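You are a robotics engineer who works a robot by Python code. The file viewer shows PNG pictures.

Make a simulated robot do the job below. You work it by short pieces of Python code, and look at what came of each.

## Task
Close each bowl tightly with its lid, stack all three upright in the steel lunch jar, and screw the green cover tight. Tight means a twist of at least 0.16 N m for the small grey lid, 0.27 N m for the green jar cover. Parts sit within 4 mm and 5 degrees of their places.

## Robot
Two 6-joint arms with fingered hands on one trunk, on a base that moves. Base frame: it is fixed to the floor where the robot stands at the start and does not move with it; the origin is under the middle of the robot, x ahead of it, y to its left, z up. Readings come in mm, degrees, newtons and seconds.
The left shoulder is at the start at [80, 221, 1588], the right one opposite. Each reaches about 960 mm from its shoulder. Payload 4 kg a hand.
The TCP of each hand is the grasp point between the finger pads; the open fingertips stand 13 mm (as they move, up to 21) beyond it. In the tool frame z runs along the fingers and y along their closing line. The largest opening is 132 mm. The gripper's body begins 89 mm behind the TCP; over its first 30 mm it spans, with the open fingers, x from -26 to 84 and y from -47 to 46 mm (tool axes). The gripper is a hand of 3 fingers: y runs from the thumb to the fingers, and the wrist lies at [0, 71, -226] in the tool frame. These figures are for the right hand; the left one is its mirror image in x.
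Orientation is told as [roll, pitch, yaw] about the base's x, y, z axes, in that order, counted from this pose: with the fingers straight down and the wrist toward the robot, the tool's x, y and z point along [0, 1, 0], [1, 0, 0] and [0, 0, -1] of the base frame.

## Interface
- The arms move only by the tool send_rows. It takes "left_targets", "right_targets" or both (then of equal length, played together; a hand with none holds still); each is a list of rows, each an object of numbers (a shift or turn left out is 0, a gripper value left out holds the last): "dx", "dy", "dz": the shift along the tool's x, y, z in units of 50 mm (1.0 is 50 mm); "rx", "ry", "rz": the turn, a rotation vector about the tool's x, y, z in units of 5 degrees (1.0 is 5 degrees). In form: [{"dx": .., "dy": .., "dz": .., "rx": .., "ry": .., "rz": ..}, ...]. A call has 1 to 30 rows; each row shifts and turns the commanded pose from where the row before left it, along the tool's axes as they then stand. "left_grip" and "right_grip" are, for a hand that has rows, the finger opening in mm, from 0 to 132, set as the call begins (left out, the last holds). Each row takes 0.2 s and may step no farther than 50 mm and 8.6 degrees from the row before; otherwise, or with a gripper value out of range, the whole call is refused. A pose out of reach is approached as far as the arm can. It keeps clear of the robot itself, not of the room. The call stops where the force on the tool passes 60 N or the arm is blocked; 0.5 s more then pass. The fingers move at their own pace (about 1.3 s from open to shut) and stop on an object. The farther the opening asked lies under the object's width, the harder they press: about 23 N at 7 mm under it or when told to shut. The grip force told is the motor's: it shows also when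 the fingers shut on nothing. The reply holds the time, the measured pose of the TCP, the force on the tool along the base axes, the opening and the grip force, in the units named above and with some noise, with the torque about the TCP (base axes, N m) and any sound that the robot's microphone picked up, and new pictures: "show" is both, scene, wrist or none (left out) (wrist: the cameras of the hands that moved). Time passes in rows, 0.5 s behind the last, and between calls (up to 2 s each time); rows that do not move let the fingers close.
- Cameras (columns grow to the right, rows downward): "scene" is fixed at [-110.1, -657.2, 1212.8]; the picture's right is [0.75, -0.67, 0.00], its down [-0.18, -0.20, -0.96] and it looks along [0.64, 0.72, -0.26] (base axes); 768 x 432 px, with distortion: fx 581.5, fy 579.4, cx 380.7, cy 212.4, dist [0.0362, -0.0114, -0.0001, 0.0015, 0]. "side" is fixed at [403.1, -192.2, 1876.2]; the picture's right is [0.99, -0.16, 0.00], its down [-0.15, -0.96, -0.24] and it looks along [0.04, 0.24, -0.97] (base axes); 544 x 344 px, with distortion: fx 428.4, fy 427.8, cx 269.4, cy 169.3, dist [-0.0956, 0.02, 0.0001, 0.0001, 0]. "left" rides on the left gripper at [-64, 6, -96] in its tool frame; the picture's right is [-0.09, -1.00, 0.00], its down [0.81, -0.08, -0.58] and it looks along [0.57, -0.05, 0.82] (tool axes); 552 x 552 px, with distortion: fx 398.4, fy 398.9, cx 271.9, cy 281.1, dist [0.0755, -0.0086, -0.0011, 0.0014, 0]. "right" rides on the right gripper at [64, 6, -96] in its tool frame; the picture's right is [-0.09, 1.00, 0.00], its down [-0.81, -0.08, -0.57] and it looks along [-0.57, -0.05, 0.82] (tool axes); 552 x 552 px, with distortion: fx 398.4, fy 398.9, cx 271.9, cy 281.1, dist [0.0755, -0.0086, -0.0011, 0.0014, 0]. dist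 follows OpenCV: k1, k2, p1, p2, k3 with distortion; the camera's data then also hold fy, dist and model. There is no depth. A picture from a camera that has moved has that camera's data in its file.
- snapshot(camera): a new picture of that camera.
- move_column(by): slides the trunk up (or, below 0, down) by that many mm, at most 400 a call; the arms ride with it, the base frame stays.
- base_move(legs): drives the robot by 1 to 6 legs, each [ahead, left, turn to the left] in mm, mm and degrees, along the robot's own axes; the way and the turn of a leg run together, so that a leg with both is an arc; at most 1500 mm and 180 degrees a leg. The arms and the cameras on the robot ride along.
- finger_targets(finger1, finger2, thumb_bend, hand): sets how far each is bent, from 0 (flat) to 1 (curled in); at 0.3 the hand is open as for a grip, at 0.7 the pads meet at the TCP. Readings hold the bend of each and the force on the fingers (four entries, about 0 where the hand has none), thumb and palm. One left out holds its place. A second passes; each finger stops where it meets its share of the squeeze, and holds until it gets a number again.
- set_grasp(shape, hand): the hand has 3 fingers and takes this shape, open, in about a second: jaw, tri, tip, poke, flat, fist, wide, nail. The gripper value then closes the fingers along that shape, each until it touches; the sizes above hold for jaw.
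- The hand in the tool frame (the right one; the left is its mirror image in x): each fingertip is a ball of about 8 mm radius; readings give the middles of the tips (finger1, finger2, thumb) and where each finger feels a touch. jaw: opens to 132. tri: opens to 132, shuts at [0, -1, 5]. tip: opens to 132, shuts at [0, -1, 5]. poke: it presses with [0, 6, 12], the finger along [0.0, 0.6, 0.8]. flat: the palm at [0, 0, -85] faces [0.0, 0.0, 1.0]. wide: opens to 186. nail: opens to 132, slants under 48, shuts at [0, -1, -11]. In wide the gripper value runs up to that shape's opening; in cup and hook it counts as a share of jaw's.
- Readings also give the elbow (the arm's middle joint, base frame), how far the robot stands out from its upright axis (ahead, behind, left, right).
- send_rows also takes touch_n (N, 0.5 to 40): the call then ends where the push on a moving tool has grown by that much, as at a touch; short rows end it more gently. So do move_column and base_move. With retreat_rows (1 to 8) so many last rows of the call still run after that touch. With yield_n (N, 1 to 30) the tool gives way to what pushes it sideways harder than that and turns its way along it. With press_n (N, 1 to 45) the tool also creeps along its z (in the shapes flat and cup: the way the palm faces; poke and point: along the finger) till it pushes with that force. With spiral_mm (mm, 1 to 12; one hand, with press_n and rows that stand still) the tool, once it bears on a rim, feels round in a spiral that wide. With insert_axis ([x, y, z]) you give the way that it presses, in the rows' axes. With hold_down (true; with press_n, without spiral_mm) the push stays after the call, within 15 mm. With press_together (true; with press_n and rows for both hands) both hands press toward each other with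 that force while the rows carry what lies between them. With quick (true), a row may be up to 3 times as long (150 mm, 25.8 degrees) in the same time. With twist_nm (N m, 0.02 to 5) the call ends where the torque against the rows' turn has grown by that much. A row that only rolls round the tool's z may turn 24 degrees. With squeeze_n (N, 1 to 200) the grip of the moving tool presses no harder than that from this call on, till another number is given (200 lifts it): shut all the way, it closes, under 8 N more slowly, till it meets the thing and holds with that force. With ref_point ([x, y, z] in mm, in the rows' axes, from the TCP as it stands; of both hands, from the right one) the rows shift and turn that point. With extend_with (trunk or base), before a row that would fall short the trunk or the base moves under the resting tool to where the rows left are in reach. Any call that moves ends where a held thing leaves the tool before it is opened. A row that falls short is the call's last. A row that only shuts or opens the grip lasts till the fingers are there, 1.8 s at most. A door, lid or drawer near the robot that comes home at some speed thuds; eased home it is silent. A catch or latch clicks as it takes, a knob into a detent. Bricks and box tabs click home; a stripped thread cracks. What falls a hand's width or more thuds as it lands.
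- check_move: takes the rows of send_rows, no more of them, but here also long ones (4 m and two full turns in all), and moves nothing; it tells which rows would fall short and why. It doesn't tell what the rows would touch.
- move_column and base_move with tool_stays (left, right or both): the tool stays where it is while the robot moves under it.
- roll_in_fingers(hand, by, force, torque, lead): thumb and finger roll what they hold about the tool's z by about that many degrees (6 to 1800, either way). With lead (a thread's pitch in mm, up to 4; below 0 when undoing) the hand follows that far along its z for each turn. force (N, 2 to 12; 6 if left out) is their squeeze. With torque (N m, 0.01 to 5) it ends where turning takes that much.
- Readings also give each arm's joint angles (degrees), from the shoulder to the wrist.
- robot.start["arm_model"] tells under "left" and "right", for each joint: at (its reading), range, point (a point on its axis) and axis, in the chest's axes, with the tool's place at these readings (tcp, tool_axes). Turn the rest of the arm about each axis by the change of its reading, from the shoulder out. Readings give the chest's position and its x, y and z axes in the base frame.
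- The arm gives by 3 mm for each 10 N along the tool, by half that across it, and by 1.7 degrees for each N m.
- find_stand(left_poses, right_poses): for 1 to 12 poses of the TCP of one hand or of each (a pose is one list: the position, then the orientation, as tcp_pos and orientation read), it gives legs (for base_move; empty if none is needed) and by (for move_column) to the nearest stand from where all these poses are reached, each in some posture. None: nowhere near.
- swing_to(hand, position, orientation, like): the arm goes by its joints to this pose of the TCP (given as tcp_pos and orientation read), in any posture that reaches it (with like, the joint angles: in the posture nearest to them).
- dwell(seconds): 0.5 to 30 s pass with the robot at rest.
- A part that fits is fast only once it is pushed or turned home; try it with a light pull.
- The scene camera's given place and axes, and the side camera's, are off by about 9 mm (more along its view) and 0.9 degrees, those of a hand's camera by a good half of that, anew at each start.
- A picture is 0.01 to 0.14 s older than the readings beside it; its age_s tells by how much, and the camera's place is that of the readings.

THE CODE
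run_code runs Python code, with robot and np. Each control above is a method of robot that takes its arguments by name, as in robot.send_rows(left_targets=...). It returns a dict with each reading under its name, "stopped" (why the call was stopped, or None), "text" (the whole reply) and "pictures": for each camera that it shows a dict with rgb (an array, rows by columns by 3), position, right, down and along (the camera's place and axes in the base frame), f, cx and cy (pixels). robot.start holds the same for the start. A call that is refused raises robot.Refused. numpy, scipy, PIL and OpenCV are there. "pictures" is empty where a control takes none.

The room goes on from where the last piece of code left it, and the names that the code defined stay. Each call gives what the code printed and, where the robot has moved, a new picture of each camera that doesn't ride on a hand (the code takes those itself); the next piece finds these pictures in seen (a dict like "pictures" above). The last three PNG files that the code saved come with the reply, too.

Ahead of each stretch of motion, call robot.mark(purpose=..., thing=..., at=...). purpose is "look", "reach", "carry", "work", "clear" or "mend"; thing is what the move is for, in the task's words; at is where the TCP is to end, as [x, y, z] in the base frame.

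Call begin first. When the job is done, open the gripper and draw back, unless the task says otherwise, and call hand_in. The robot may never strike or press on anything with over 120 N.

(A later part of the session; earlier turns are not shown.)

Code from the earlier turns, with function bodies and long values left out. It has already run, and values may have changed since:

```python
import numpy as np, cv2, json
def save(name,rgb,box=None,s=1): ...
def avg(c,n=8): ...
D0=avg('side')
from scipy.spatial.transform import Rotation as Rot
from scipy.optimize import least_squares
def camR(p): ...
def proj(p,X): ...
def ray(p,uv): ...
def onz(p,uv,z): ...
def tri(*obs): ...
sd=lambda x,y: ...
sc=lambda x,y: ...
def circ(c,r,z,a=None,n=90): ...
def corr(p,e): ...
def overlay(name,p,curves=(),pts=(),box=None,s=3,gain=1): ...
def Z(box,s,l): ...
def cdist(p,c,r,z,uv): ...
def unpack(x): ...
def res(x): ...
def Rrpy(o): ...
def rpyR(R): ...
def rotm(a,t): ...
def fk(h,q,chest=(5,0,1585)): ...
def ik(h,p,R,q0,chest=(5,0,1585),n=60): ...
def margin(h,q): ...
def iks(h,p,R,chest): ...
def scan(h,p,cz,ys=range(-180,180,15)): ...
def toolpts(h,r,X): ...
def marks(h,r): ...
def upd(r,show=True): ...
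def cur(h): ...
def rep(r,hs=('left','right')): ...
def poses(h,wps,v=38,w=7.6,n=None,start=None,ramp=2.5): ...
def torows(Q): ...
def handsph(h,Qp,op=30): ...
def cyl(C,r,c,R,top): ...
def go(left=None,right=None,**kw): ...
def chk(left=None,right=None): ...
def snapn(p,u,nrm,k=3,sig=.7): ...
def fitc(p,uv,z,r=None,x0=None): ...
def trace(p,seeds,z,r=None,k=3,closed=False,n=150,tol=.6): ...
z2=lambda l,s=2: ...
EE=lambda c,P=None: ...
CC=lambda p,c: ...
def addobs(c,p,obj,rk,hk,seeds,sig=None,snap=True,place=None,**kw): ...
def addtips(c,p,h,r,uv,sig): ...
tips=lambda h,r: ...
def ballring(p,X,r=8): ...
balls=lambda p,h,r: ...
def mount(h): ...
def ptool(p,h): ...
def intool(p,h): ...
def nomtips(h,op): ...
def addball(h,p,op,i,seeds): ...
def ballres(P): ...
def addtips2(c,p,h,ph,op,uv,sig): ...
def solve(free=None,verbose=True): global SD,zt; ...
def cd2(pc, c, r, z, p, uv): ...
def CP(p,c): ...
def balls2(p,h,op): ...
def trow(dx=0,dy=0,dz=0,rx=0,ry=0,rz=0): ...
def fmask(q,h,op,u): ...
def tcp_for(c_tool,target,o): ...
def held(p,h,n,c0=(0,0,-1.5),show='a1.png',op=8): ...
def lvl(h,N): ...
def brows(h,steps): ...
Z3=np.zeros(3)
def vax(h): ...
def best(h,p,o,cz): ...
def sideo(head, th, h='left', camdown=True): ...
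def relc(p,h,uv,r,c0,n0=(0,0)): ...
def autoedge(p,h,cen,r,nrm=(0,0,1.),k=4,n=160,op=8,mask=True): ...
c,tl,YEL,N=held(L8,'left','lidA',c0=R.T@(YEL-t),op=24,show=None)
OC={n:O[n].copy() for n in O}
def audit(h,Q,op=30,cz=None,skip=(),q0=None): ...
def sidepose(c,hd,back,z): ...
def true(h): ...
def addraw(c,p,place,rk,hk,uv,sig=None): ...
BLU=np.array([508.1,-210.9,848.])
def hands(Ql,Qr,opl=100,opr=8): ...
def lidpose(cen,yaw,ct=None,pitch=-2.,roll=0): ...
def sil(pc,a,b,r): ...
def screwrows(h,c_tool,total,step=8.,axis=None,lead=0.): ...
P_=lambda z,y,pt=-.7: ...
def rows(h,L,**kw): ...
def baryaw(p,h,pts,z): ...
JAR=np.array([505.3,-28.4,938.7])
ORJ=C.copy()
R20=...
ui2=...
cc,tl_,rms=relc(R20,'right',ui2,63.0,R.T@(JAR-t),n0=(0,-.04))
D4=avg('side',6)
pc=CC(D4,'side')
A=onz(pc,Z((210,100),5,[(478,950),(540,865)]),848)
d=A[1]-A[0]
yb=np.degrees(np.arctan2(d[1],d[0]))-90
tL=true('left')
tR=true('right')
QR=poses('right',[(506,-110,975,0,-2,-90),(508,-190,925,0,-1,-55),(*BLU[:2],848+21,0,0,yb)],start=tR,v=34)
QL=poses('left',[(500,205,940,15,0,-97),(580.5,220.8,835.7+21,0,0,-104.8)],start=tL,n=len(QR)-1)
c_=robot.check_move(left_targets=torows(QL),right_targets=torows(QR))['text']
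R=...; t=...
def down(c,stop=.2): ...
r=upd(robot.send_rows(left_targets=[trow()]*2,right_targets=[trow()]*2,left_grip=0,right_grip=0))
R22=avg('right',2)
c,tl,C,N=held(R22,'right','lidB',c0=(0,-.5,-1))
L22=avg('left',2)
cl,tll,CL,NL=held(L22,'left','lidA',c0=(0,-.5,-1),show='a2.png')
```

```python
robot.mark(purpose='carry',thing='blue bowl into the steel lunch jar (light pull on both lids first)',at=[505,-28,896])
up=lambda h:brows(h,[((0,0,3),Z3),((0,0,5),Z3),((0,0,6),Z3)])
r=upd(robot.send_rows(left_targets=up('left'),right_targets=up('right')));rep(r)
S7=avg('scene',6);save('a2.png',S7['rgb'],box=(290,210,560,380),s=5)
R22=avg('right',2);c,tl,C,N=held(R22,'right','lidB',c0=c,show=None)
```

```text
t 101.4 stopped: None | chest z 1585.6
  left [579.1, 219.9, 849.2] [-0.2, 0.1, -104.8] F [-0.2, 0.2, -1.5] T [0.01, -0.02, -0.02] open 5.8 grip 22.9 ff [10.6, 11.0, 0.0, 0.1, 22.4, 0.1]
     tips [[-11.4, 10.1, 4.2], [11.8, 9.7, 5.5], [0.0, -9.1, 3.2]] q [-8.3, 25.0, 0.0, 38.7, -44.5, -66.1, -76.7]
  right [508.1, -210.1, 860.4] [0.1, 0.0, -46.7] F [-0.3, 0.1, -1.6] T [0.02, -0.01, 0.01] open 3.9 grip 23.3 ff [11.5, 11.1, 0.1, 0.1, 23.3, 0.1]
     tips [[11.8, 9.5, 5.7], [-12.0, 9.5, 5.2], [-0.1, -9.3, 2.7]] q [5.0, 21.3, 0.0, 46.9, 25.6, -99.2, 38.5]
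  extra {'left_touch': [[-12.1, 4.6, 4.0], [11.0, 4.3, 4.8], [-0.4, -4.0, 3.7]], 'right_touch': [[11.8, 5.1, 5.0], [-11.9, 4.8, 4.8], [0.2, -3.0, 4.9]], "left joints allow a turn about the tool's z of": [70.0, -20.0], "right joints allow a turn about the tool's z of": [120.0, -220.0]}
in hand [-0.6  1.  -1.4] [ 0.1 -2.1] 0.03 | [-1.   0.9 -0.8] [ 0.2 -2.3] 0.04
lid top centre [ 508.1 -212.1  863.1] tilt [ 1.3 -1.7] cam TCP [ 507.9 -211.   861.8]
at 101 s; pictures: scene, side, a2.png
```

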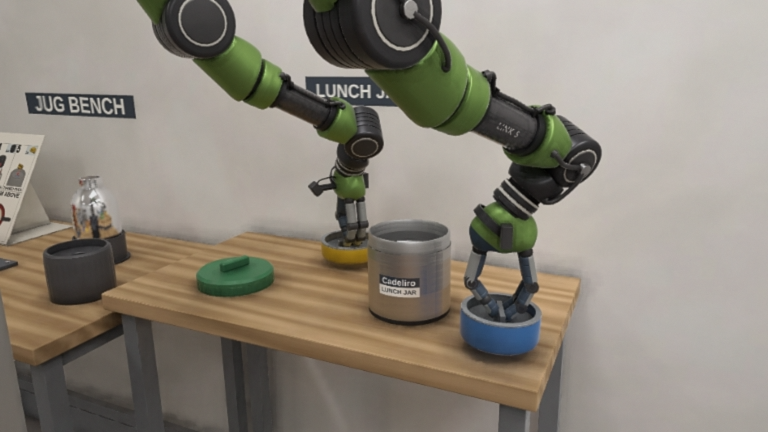

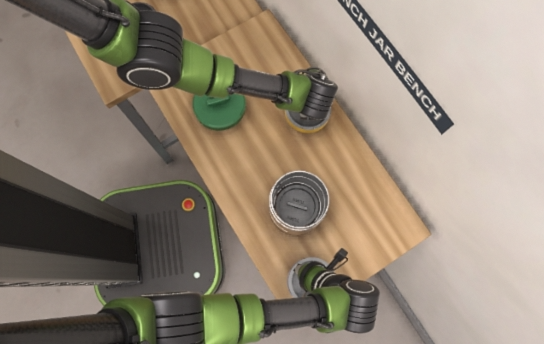

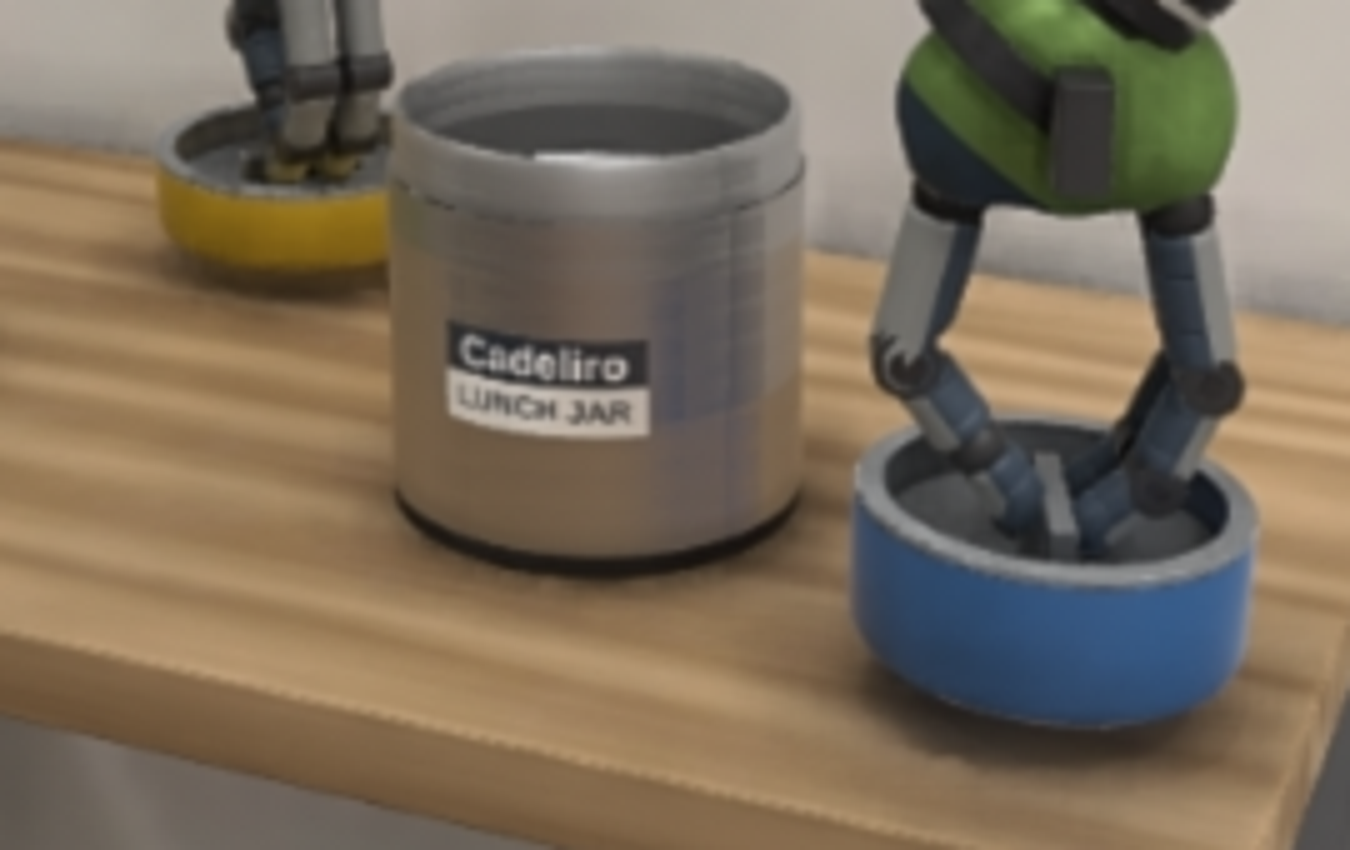

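```python
JAR=np.array([505.2,-28.3,938.7]);OC.pop('blue',None);tR=true('right');cB=c.copy()
TJ=lidpose(JAR+[0,0,44+12],-112,ct=cB,pitch=-2.4)
QR=poses('right',[(508,-205,915,0,-1,-62),(507,-188,980,0,-2,-82),(506,-135,1010,0,-2.4,-97),(TJ[0],TJ[1]-16,1005,0,-2.4,-110),TJ],start=tR,v=33)
audit('right',QR,op=8);print('bowl-jar',[round(max(np.linalg.norm(q[:2]-JAR[:2])-124,q[2]-43-JAR[2])) for q in QR])
c_=robot.check_move(right_targets=torows(QR))['text'];print(c_)
if 'fall short' not in c_:
    r=go(right=QR);rep(r,['right'])
    R23=avg('right',2);c,tl,C,N=held(R23,'right','lidB',c0=cB);print('bottom',C-44*N,JAR)
```

```text
right 12 rows; margins [14, 13, 12, 11, 11, 12, 14, 18, 24, 30, 35, 39, 41] q end [-19.   6.  91.  29. -73. 129.] max dq 10
   clear {'table': 45, 'jar': 41}
bowl-jar [59, 58, 56, 52, 48, 41, 30, 23, 28, 27, 25, 20, 12]
every row is in reach
right fingertips at the last pose, as now bent (base frame): [[515.0, -41.0, 988.0], [492.0, -32.0, 988.0], [511.0, -18.0, 989.0]]
t 104.2 stopped: None | chest z 1586.1
  right [507.2, -26.4, 992.1] [-0.1, -2.7, -111.9] F [-0.5, -0.7, 0.0] T [0.03, 0.02, -0.01] open 3.9 grip 23.1 ff [11.2, 11.2, 0.0, 0.0, 23.5, 0.1]
     tips [[11.8, 9.5, 5.7], [-12.0, 9.5, 5.2], [-0.1, -9.3, 2.7]] q [-18.9, 6.6, 0.0, 90.4, 28.9, -72.7, 128.0]
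  extra {'left_touch': [[-12.1, 5.3, 3.8], [11.4, 4.1, 5.9], [0.3, -3.8, 4.1]], 'right_touch': [[11.6, 4.4, 5.1], [-10.8, 5.6, 5.0], [0.5, -2.8, 4.2]], "right joints allow a turn about the tool's z of": [30.0, -70.0]}
in hand [-0.4  1.  -1.3] [-0.  -2.4] 0.02 | [-0.3  0.8 -0.6] [-0.6 -2.4] 0.08
lid top centre [504.4 -25.4 993.6] tilt [0.2 0.1] cam TCP [505.1 -24.8 992.2]
bottom [504.2 -25.5 949.5] [505.2 -28.3 938.7]
at 104 s; pictures: scene, side, a1.png
```

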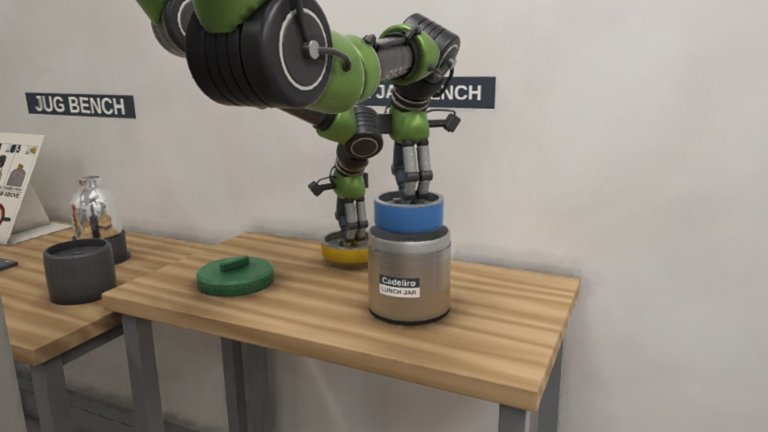

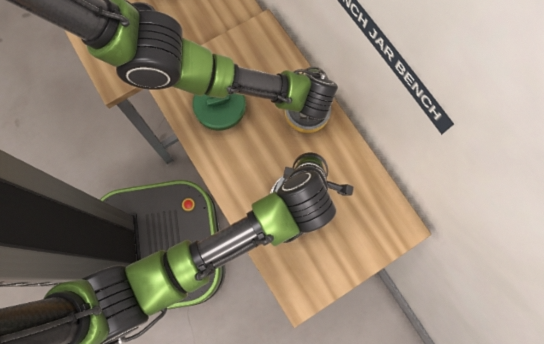

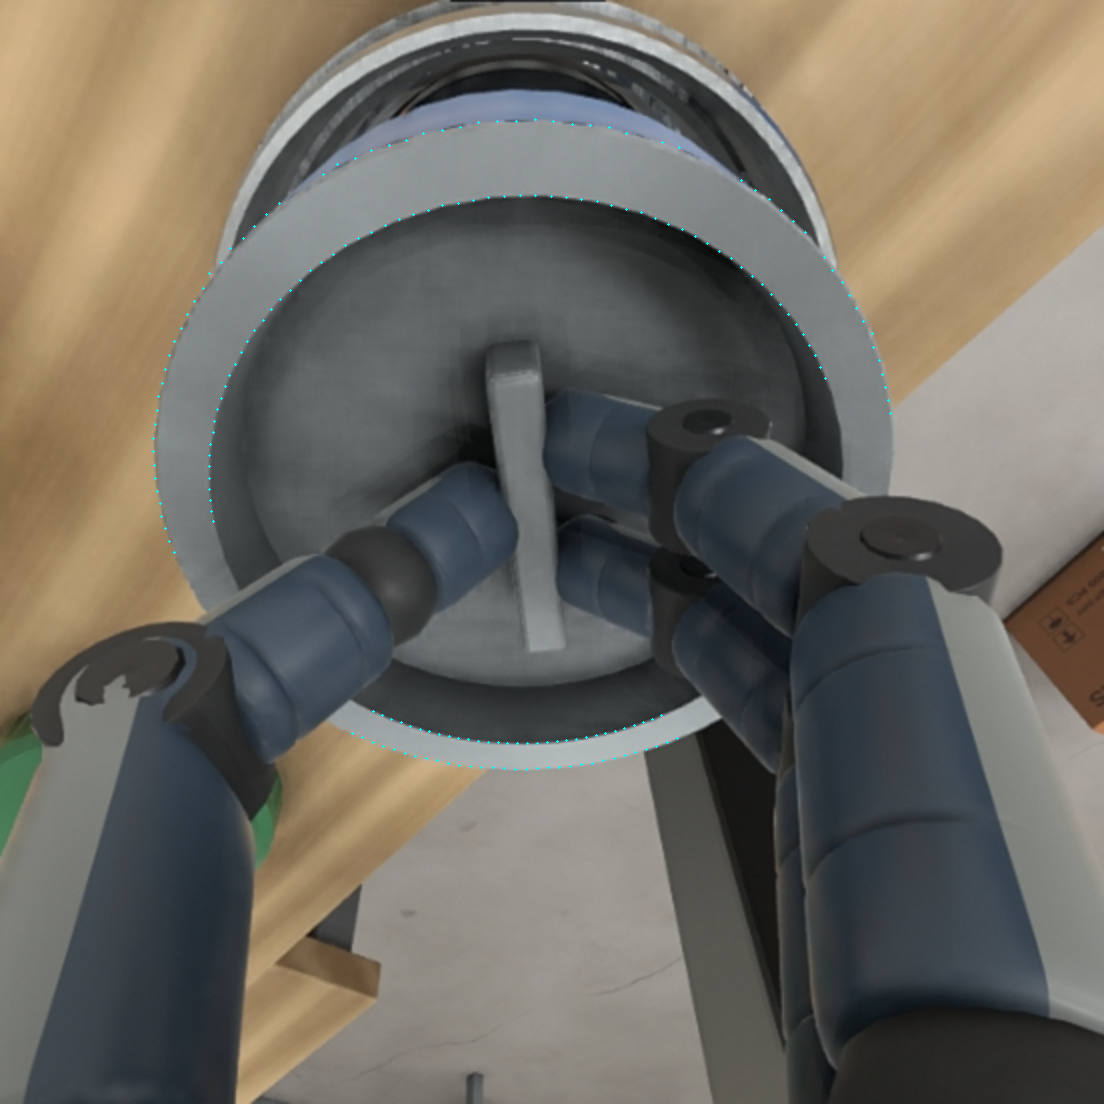

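```python
def jarfit(p,h,C,rl,op=8,r=63.0,show=None,k=4):
    pc=CC(p,h);x=np.r_[JAR[:2],r];a=np.linspace(0,2*np.pi,240,endpoint=False);q=CC(intool(p,h),h)
    for kk in(k,1.5):
        u=proj(pc,circ(x,r,JAR[2],a));t=proj(pc,circ(x,r,JAR[2],a+1e-4))-u;t/=np.linalg.norm(t,axis=1)[:,None]
        e,ok=snapn(p,u,np.c_[t[:,1],-t[:,0]],kk);ok&=~fmask(q,h,op,u)
        if C is not None and C[2]>JAR[2]:
            for zz in(C[2],max(JAR[2],C[2]-44)): ok&=np.linalg.norm(onz(pc,u,zz)[:,:2]-C[:2],axis=1)>rl+1.5
        e=e[ok];x=fitc(pc,e,JAR[2],r,x)
    if show: overlay(show,pc,[],[e],s=2)
    print('jar seen at',x[:2],len(e),'pts, median',np.median(np.abs(cdist(pc,x,r,JAR[2],e))).round(2));return x[:2]
xj=jarfit(R23,'right',C,56,k=2.5)
rv=lvl('right',N);d=(xj+JAR[:2])/2-C[:2];dzz=(914+44)-C[2];print(d)
w=np.array([1,2,2,1.]);w/=w.sum();w2=[.4,.4,.2,0]
r=rows('right',brows('right',[((*(d*b),dzz*a),rv*b) for a,b in zip(w,w2)]))
R24=avg('right',2);c,tl,C,N=held(R24,'right','lidB',c0=c,show=None);print('bottom',C-44*N);xj=jarfit(R24,'right',C,56,show='a1.png',k=2.5)
```

```text
jar seen at [503.4 -26.8] 39 pts, median 0.09
[-0.1 -2.1]
t 105.5 stopped: None | chest z 1586.1
  right [506.6, -28.8, 957.3] [0.0, -2.5, -111.8] F [-0.3, 0.0, -1.0] T [-0.02, 0.02, -0.02] open 3.9 grip 23.3 ff [11.3, 11.3, 0.1, 0.0, 23.5, 0.0]
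     tips [[11.8, 9.5, 5.7], [-12.0, 9.5, 5.2], [-0.1, -9.3, 2.7]] q [-18.6, 6.7, 0.0, 84.4, 30.1, -67.6, 124.6]
  extra {'left_touch': [[-12.2, 3.6, 4.1], [11.0, 4.0, 4.7], [-0.2, -4.2, 3.7]], 'right_touch': [[12.3, 5.1, 4.8], [-11.4, 4.6, 5.2], [-0.1, -3.0, 4.4]], "right joints allow a turn about the tool's z of": [30.0, -90.0]}
in hand [-0.4  1.  -1.4] [-0.  -2.4] 0.03 | [-0.4  1.1 -0.8] [-0.3 -2.5] 0.05
lid top centre [504.9 -28.5 958.6] tilt [0.2 0. ] cam TCP [505.7 -27.8 957.2]
bottom [504.8 -28.5 914.5]
jar seen at [503.5 -28. ] 91 pts, median 1.56
at 105 s; pictures: scene, side, a1.png
```

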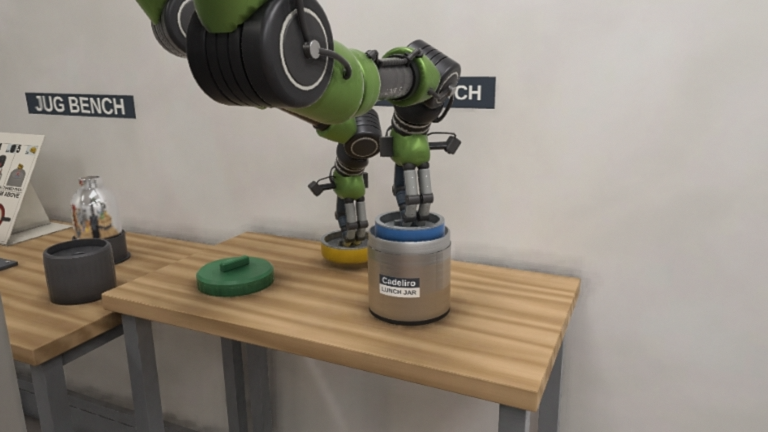

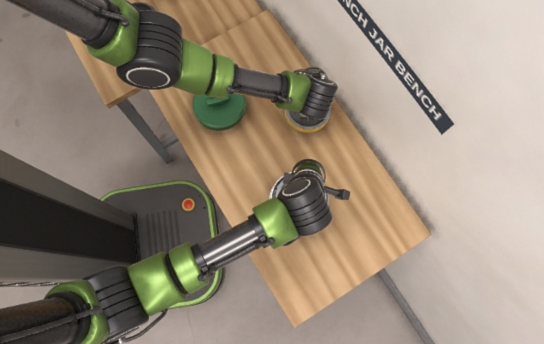

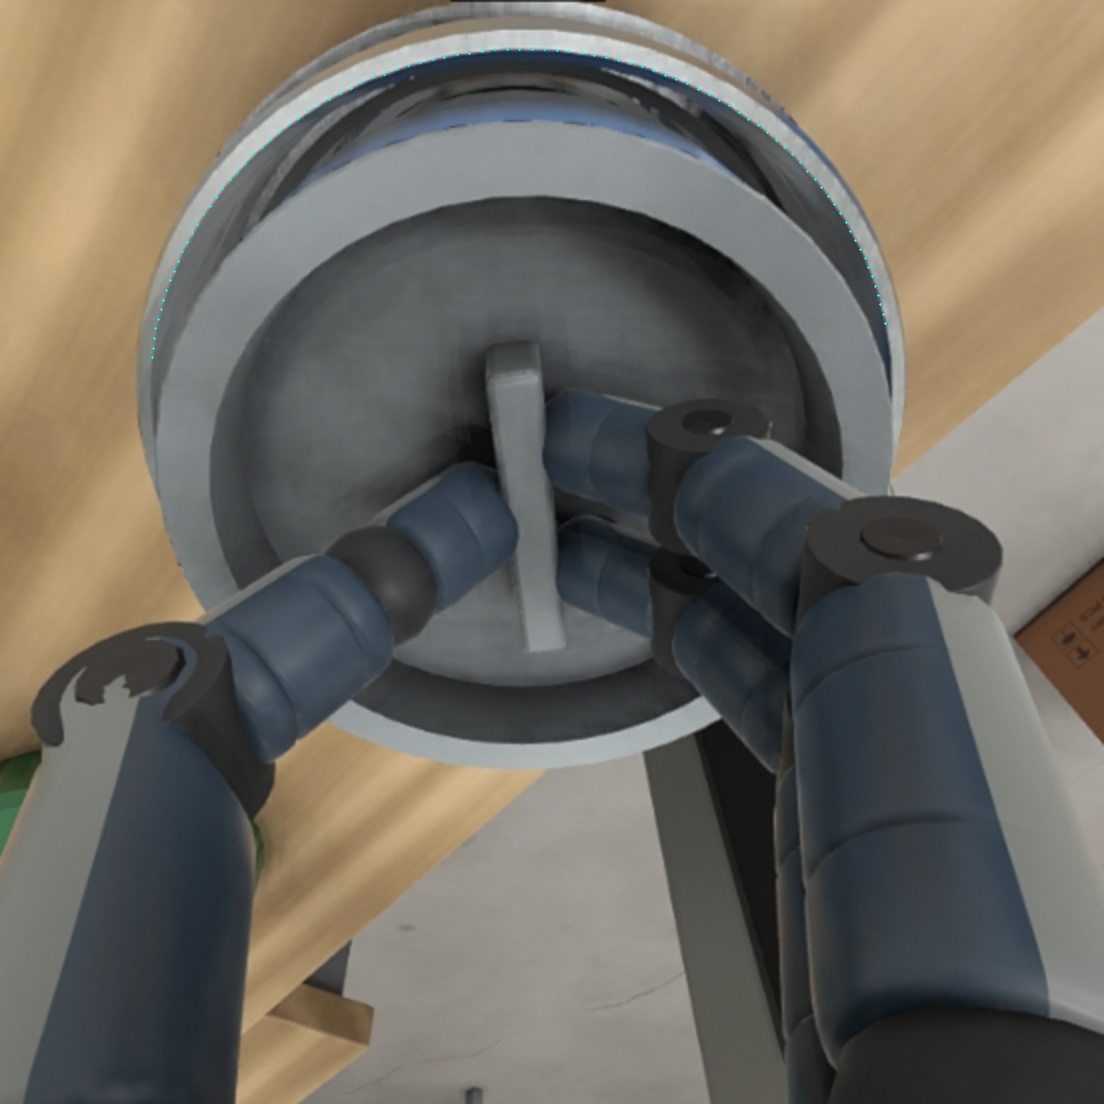

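```python
def jarfit(p,h,C,rl,op=8,r=63.0,show=None,k=4):
    pc=CC(p,h);x=JAR.copy();a=np.linspace(0,2*np.pi,240,endpoint=False);q=CC(intool(p,h),h)
    for kk in(k,2,1.5):
        u=proj(pc,circ(x,r,x[2],a));t=proj(pc,circ(x,r,x[2],a+1e-4))-u;t/=np.linalg.norm(t,axis=1)[:,None]
        e,ok=snapn(p,u,np.c_[t[:,1],-t[:,0]],kk);ok&=~fmask(q,h,op,u)
        if C is not None and C[2]>JAR[2]:
            for zz in(C[2],max(JAR[2],C[2]-44)): ok&=np.linalg.norm(onz(pc,u,zz)[:,:2]-C[:2],axis=1)>rl+1.5
        e=e[ok];x=least_squares(lambda x:np.r_[cdist(pc,x,r,x[2],e),(x[2]-JAR[2])*.3],x,loss='soft_l1',f_scale=.3).x
    if show: overlay(show,pc,[],[e],s=2)
    print('jar seen at',x,len(e),'pts, median',np.median(np.abs(cdist(pc,x,r,x[2],e))).round(2));return x
xj=jarfit(R24,'right',C,56,k=2.5);d=np.clip(xj[:2]-C[:2],-1.5,1.5)
r=rows('right',brows('right',[((*(d/2),-4),Z3)]*2+[((0,0,-5),Z3)]*9+[((0,0,-2.5),Z3)]*6),touch_n=2.5)
R25=avg('right',2);c,tl,C,N=held(R25,'right','lidB',c0=c);print('bottom',C-44*N);xj=jarfit(R25,'right',C,56,show='a2.png',k=6)
```

```text
jar seen at [503.9 -28.2 939.5] 92 pts, median 0.11
t 108.9 stopped: stopped in row 15 (right hand): the force on the tool changed by as much as was asked; the commanded pose now lies on the row's line, as far along as the tool got | chest z 1586.1
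  right [506.2, -28.4, 900.2] [-0.1, -2.4, -111.8] F [0.5, -0.3, 0.4] T [0.04, -0.04, -0.01] open 3.8 grip 23.3 ff [11.5, 10.8, 0.1, 0.0, 24.8, 0.0]
     tips [[11.8, 9.5, 5.7], [-12.0, 9.5, 5.2], [-0.5, -8.8, 4.2]] q [-18.7, 8.2, 0.0, 72.8, 32.8, -58.9, 118.8]
  extra {'left_touch': [[-12.3, 4.1, 3.3], [11.2, 4.0, 5.2], [0.0, -4.0, 4.8]], 'right_touch': [[11.6, 5.3, 4.9], [-11.5, 4.8, 5.0], [-0.4, -4.0, 4.8]], "right joints allow a turn about the tool's z of": [30.0, -310.0], 'stopped in row 15 (right hand)': "the force on the tool changed by as much as was asked; the commanded pose now lies on the row's line, as far along as the tool got"}
in hand [-0.4  0.9 -1.3] [ 0.1 -2.5] 0.04 | [-0.4  0.8 -0.9] [-0.  -2.3] 0.05
lid top centre [504.8 -28.3 902.1] tilt [-0. -0.] cam TCP [505.5 -27.7 900.7]
bottom [504.8 -28.3 858. ]
jar seen at [505.  -28.5 940.2] 101 pts, median 0.09
at 109 s; pictures: scene, side, a1.png, a2.png
```

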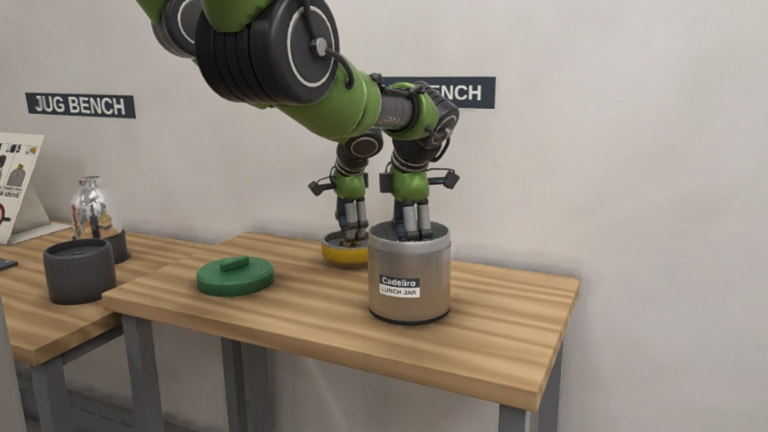

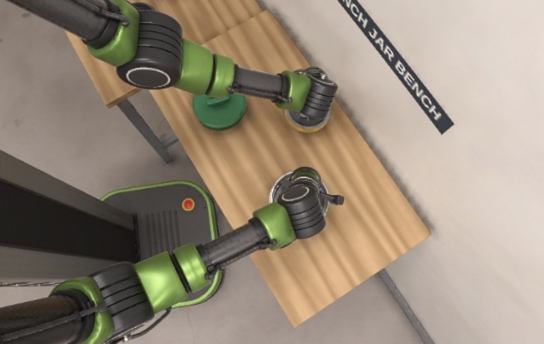

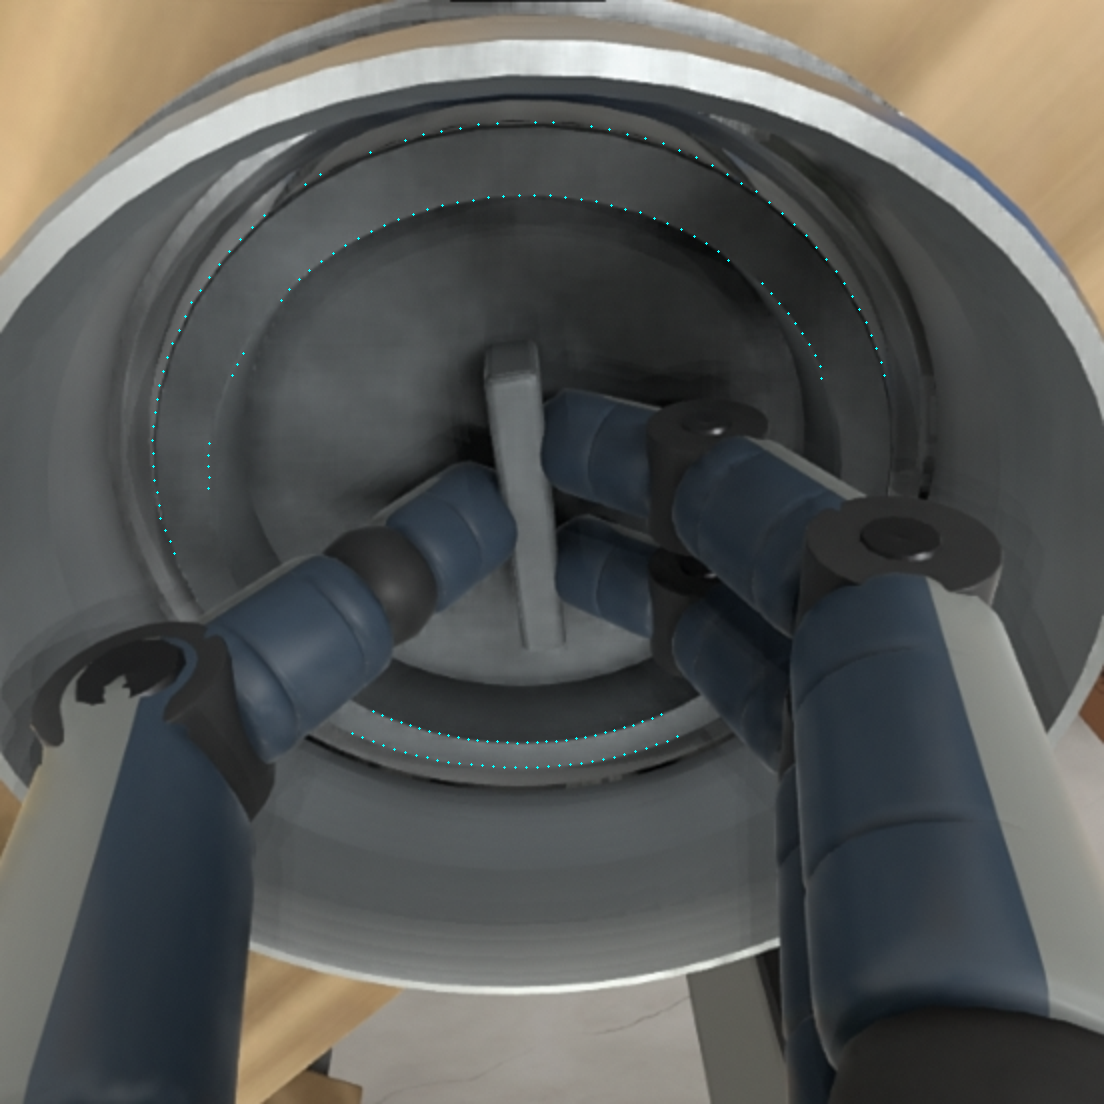

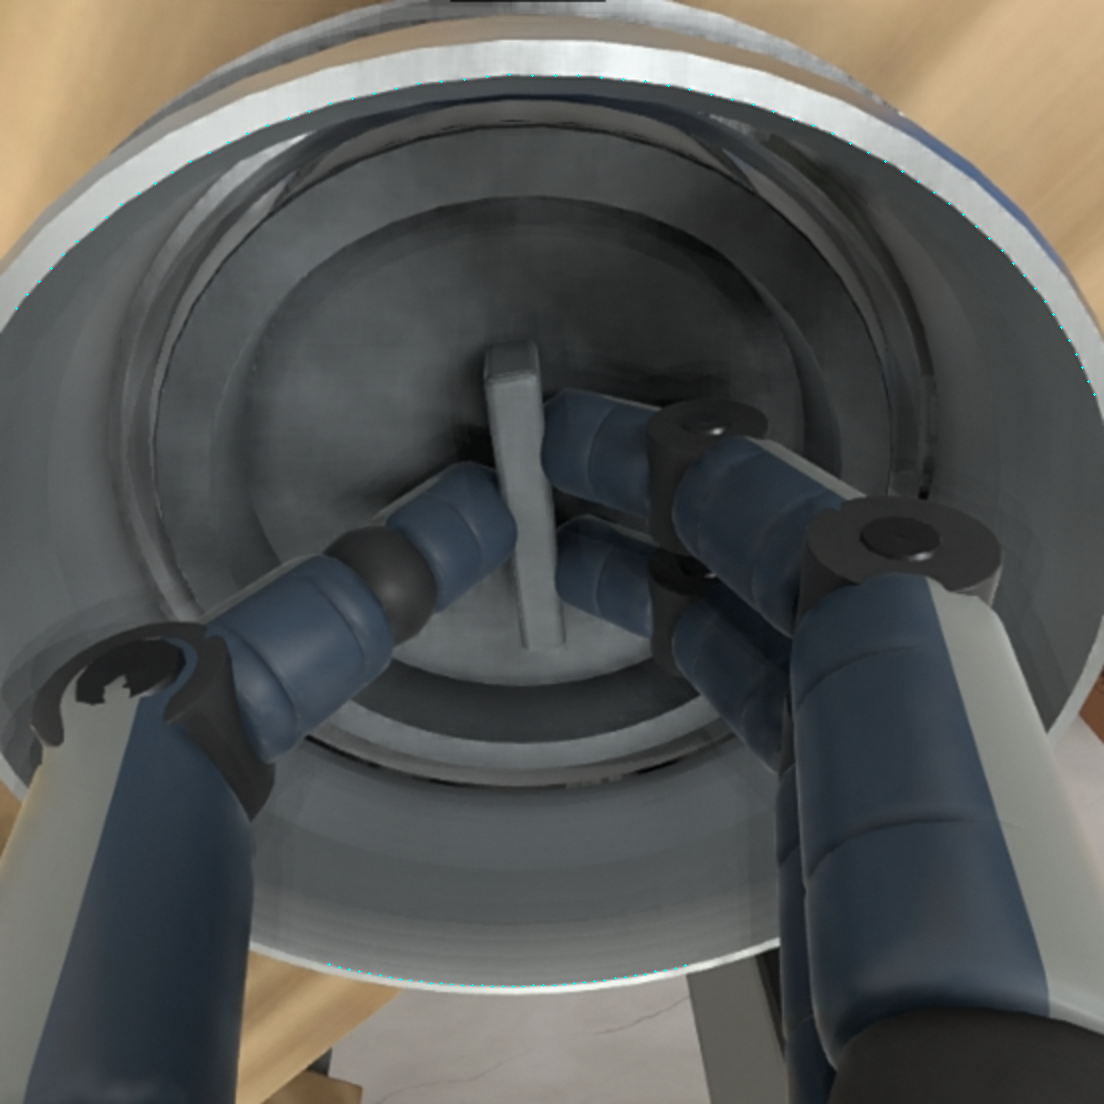

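```python
pc=CC(R20,'right');xj0=np.array([505.2,-28.3])
save('a1.png',np.clip(R20['rgb']*1.4,0,255),box=(100,0,410,310),s=4)
for nm,pts in[('step2 outer',[(299,250),(322,145),(380,82),(430,55),(690,145),(722,255),(345,405),(400,452),(520,478)]),('step2 inner',[(307,250),(329,150),(386,88),(436,61),(684,150),(714,255),(350,400),(404,446),(520,471)]),('step1 outer',[(232,290),(262,160),(350,65),(500,24),(640,55),(765,200),(787,300),(280,455),(520,571)]),('step1 inner',[(242,290),(272,165),(357,74),(500,35),(634,65),(757,205),(778,300),(288,448),(520,564)])]:
    uv=z2(pts);s=least_squares(lambda x:cdist(pc,xj0,x[0],x[1],uv),[58,880],loss='soft_l1');print(nm,s.x,np.abs(s.fun).max().round(1))
```

```text
step2 outer [ 56.7 859.9] 2.7
step2 inner [ 55.1 857.9] 2.4
step1 outer [ 61.1 903.3] 2.2
step1 inner [ 59.4 901.8] 1.9
at 109 s; pictures: a1.png
```

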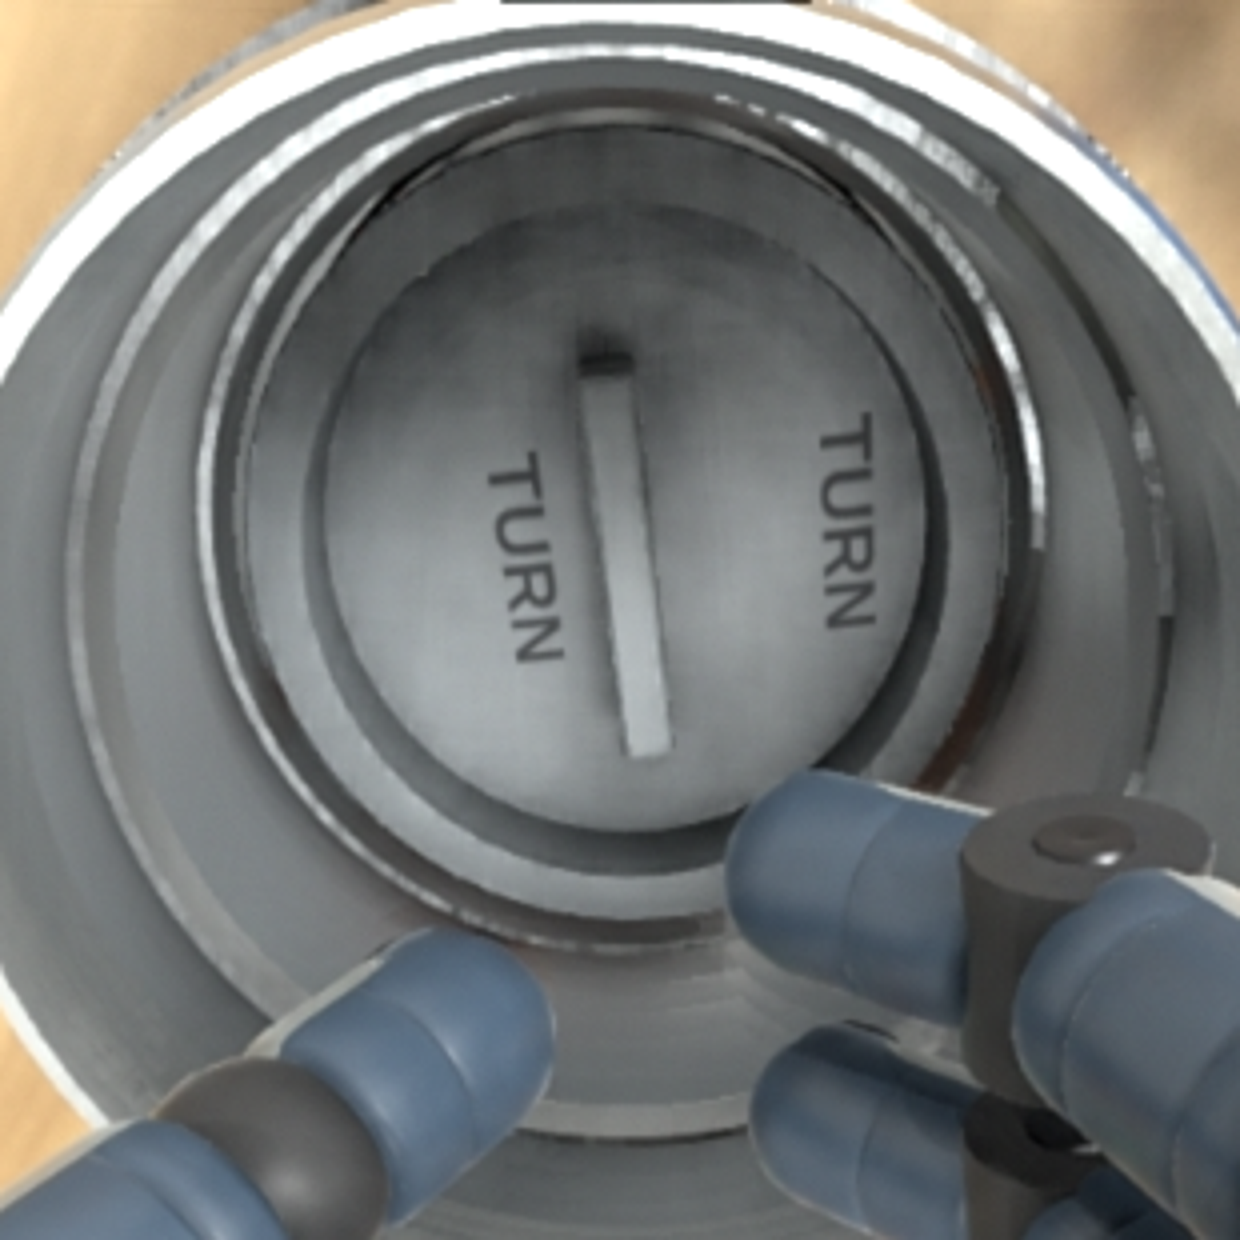

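```python
def bestb(h,p,o,turn,cz=1586,sh=(0,0)):
    Rz=Rot.from_euler('z',-turn,degrees=True).as_matrix();s=iks(h,Rz@(np.array(p,float)-[*sh,0]),Rz@Rrpy(o),(6,0,cz-5));return (int(margin(h,s[0])),s[0].round(0)) if s else (-99,None)
for turn in(0,4,6,8):
    for z in(958,978): print(turn,z,[bestb('left',(505,-28,z),(0,0,y),turn)[0] for y in range(135,-211,-15)])
    for hd,th,z in[(25,8,892),(25,12,885),(40,10,888),(10,10,888)]:
        a=np.radians(hd);print('     hold',hd,th,z,bestb('right',(505-8*np.cos(a),-28-8*np.sin(a),z),sideo(hd,th,'right',False),turn))
    print('     green',bestb('left',(353,281,839),(0,0,98),turn))
print(sideo(25,10,'right',False))
pc=CC(D0,'side');print(onz(pc,[(213,200),(221,280),(190,182),(105,200),(100,305)],230),onz(pc,[(172,162)],0))
save('a1.png',D4['rgb'],box=(60,40,280,330),s=4,)
```

```text
0 958 [13, 32, 48, 39, 30, 22, 14, 7, 2, -1, -3, -4, -3, -1, 2, 7, 14, 21, 30, 39, 47, 34, 14, -7]
0 978 [12, 31, 45, 36, 28, 19, 11, 4, 0, -5, -7, -8, -7, -5, -1, 4, 11, 18, 27, 36, 45, 32, 13, -7]
     hold 25 8 892 (36, array([ -7.,   2.,  38., 111., -65., -47.]))
     hold 25 12 885 (40, array([ -7.,   0.,  43., 108., -62., -41.]))
     hold 40 10 888 (22, array([  2.,  12.,  24.,  92., -79., -46.]))
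     hold 10 10 888 (24, array([-22.,  -3.,  45., 139., -47., -57.]))
     green (27, array([ 26.,  -9.,  81.,  38., -88.,  65.]))
4 958 [13, 33, 49, 40, 31, 23, 15, 9, 4, 1, 0, 0, 0, 1, 4, 9, 15, 23, 31, 40, 48, 33, 14, -7]
4 978 [12, 31, 46, 37, 28, 20, 12, 6, 1, -2, -4, -5, -4, -2, 0, 6, 12, 20, 28, 37, 46, 32, 13, -7]
     hold 25 8 892 (39, array([ -2.,  -1.,  42., 110., -65., -46.]))
     hold 25 12 885 (43, array([ -2.,  -2.,  46., 107., -62., -40.]))
     hold 40 10 888 (29, array([  7.,   8.,  31.,  90., -80., -44.]))
     hold 10 10 888 (24, array([-18.,  -5.,  48., 139., -47., -57.]))
     green (28, array([ 20.,  -7.,  80.,  38., -87.,  66.]))
6 958 [14, 34, 49, 40, 32, 23, 16, 10, 6, 3, 2, 1, 2, 3, 6, 10, 16, 24, 32, 40, 49, 33, 13, -7]
6 978 [13, 32, 46, 38, 29, 21, 13, 7, 2, -1, -3, -3, -3, -1, 2, 7, 13, 21, 29, 38, 46, 32, 12, -7]
     hold 25 8 892 (41, array([  1.,  -2.,  43., 109., -66., -46.]))
     hold 25 12 885 (45, array([  0.,  -4.,  47., 106., -63., -40.]))
     hold 40 10 888 (31, array([ 10.,   6.,  34.,  89., -81., -43.]))
     hold 10 10 888 (25, array([-16.,  -6.,  49., 139., -47., -57.]))
     green (29, array([ 17.,  -6.,  79.,  38., -86.,  67.]))
8 958 [14, 34, 49, 41, 32, 24, 17, 11, 7, 5, 4, 4, 4, 5, 7, 11, 17, 24, 33, 41, 50, 33, 13, -7]
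8 978 [13, 32, 46, 38, 29, 21, 14, 8, 3, 0, -1, -1, -1, 0, 3, 8, 14, 21, 30, 38, 47, 31, 12, -7]
     hold 25 8 892 (42, array([  3.,  -3.,  45., 109., -66., -46.]))
     hold 25 12 885 (46, array([  3.,  -5.,  49., 105., -63., -40.]))
     hold 40 10 888 (33, array([ 13.,   5.,  36.,  88., -81., -42.]))
     hold 10 10 888 (25, array([-13.,  -8.,  50., 139., -47., -57.]))
     green (29, array([ 14.,  -5.,  78.,  39., -85.,  68.]))
[ 80.   0. -65.]
[[ 246.2  142.3  230. ]
 [ 235.8 -165.4  230. ]
 [ 165.4  228.5  230. ]
 [-177.8  209.1  230. ]
 [-227.8 -189.1  230. ]] [[ 60.9 393.5   0. ]]
at 109 s; pictures: a1.png
```

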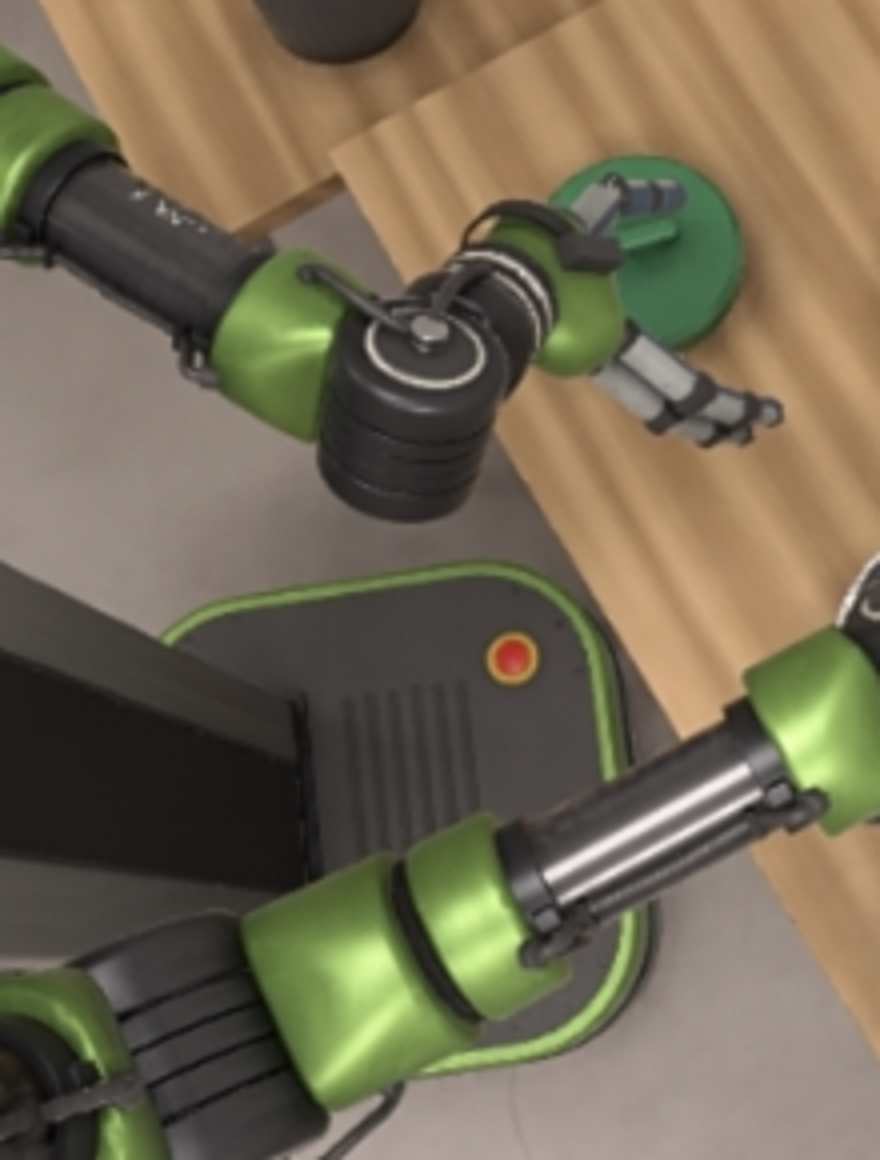

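```python
BLJ=C.copy();JAR[2]=939.3
robot.mark(purpose='clear',thing='blue bowl in the steel lunch jar',at=[505,-28,965])
r=rows('right',[trow()],right_grip=14)
tL=true('left');tR=true('right');OC.pop('yellow',None)
L23=avg('left',1);cl,tll,CL,NL=held(L23,'left','lidA',c0=cl,show=None);cY=cl.copy()
TURN=7.5;HH=25;TTH=10;a=np.radians(HH);oHold=sideo(HH,TTH,'right',False)
preH=np.array([JAR[0]-115*np.cos(a),JAR[1]-115*np.sin(a),905]);wait=Rot.from_euler('z',-TURN,degrees=True).apply(preH)
QR=poses('right',[(tR[0],tR[1],950,0,-2,-112),(495,-40,975,6,-1,-108),(440,-100,965,40,0,-90),(*wait,oHold[0],0,oHold[2]-TURN)],start=tR,v=30)
TJ=lidpose(JAR+[0,0,33+12],-115,ct=cY,pitch=float(tll[1]))
nL=len(QR)-1-3
QL=poses('left',[(574,207,910,0,-1,-106),(555,160,975,0,-2,-109),(528,70,998,0,-2.5,-112),(TJ[0]+4,TJ[1]+16,993,0,TJ[4],-114.5),TJ],start=tL,n=nL)
QL=np.r_[np.repeat(QL[:1],3,0),QL]
audit('right',QR[4:],op=14);audit('left',QL,op=8);print(QR[:6,:3]);print([hands(a_,[b],opl=8,opr=14) for a_,b in zip(QL,QR)])
print('bowl-jar',[round(max(np.linalg.norm(q[:2]-JAR[:2])-128,q[2]-32-JAR[2])) for q in QL],np.linalg.norm(np.diff(QL[:,:3],axis=0),axis=1).max())
c_=robot.check_move(left_targets=torows(QL),right_targets=torows(QR))['text'];print(c_)
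```

```text
t 110.1 stopped: None | chest z 1586.1
  right [506.0, -28.4, 900.5] [-0.1, -2.5, -111.8] F [-0.5, -0.4, 0.4] T [0.02, 0.01, 0.04] open 13.2 grip 0.0 ff [0.0, 0.1, 0.0, 0.1, 0.5, 0.0]
     tips [[11.1, 14.2, 5.2], [-12.7, 14.8, 6.2], [0.2, -13.5, 3.2]] q [-18.7, 8.2, 0.0, 72.9, 32.7, -59.0, 118.9]
  extra {'left_mean force': [-0.07, -0.03, -0.96], 'left_touch': [[-12.9, 4.6, 2.7], [10.1, 4.2, 5.0], [-0.5, -4.2, 3.7]], 'right_mean force': [-0.1, 0.1, 0.22], 'right_touch': [None, None, [1.5, -14.1, 14.6]], "right joints allow a turn about the tool's z of": [30.0, -310.0]}
in hand [ 0.6 -0.2 -1. ] [-0.  -1.5] 0.04 | [ 0.4 -0.2 -0.7] [ 0.3 -1.5] 0.05
lid top centre [579.2 220.7 851.8] tilt [-0.2 -1.5] cam TCP [578.6 220.7 850.7]
right 12 rows; margins [47, 47, 44, 42, 41, 41, 39, 37, 37, 38, 40, 42, 38] q end [ 20. -20.  64.  93. -76. -39.] max dq 20
   clear {'jar': 17}
left 16 rows; margins [37, 37, 37, 37, 43, 41, 36, 31, 27, 24, 21, 18, 17, 16, 15, 15, 15] q end [-38.  19.  72. -38. -99. -81.] max dq 8
   clear {'wall': 56, 'table': 34, 'jar': 31}
[[505.3 -27.7 901. ]
 [505.3 -27.7 912.4]
 [505.3 -27.7 935.1]
 [502.6 -30.9 962.7]
 [492.6 -42.8 975. ]
 [482.2 -55.2 974.3]]
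[89.5, 85.6, 80.1, 81.7, 98.3, 117.1, 138.9, 160.6, 170.2, 171.7, 172.1, 173.6, 164.1, 155.5, 145.8, 137.2, 132.0]
bowl-jar [132, 132, 132, 132, 130, 125, 115, 100, 81, 55, 26, 25, 27, 26, 24, 19, 12] 30.409703072963648
every row is in reach
left fingertips at the last pose, as now bent (base frame): [[489.0, -33.0, 978.0], [511.0, -42.0, 977.0], [508.0, -21.0, 979.0]]
right fingertips at the last pose, as now bent (base frame): [[399.0, -140.0, 915.0], [396.0, -142.0, 891.0], [387.0, -115.0, 903.0]]
at 110 s; pictures: scene, side
```

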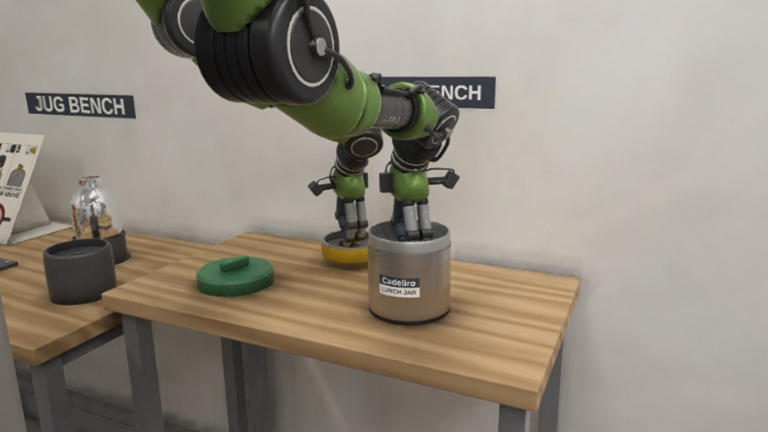

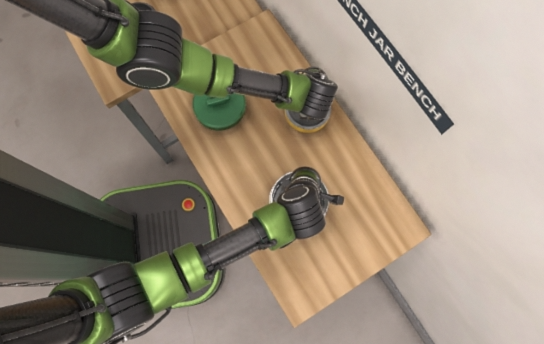

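```python
robot.mark(purpose='carry',thing='yellow bowl into the steel lunch jar (right hand draws out to the jar\'s side)',at=[505,-28,932])
r=go(QL,QR);rep(r)
L24=avg('left',2);cl,tll,CL,NL=held(L24,'left','lidA',c0=cl);print('bottom',CL-33*NL,JAR)
R26=avg('right',2);save('a2.png',R26['rgb'],s=2)
S8=avg('scene',6);save('a3.png',S8['rgb'],box=(340,130,490,330),s=5)
```

```text
t 114.5 stopped: None | chest z 1585.9
  left [503.8, -29.2, 982.4] [-0.1, -1.4, -114.8] F [-0.6, -0.3, -0.7] T [0.0, -0.01, -0.02] open 5.5 grip 22.6 ff [10.1, 10.3, 0.0, 0.1, 22.8, 0.0]
     tips [[-11.2, 8.5, 4.3], [12.3, 8.9, 3.6], [-0.4, -9.5, 3.1]] q [-38.0, 19.2, 0.0, 71.5, -38.0, -98.6, -79.9]
  right [388.1, -129.3, 904.5] [80.1, 0.0, -72.8] F [0.0, 0.2, -0.4] T [0.0, 0.01, 0.01] open 12.3 grip 0.1 ff [0.1, 0.0, 0.0, 0.0, 0.1, 0.1]
     tips [[11.1, 14.2, 5.2], [-12.7, 14.8, 6.2], [0.5, -16.0, 4.3]] q [19.8, -18.7, 0.0, 62.0, 93.9, -75.9, -40.0]
  extra {'left_touch': [[-11.7, 3.1, 4.1], [10.9, 4.0, 3.9], [-0.1, -4.7, 3.9]], "left joints allow a turn about the tool's z of": [90.0, -30.0], "right joints allow a turn about the tool's z of": [80.0, -80.0]}
in hand [ 0.7 -0.7 -1. ] [-0.1 -0.2] 0.03 | [ 0.6 -0.7 -0.7] [ 0.1 -0.2] 0.03
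lid top centre [505.9 -29.5 984. ] tilt [0.5 0.9] cam TCP [504.9 -29.9 983.1]
bottom [505.6 -30.  951. ] [505.2 -28.3 939.3]
at 114 s; pictures: scene, side, a1.png, a2.png, a3.png
```

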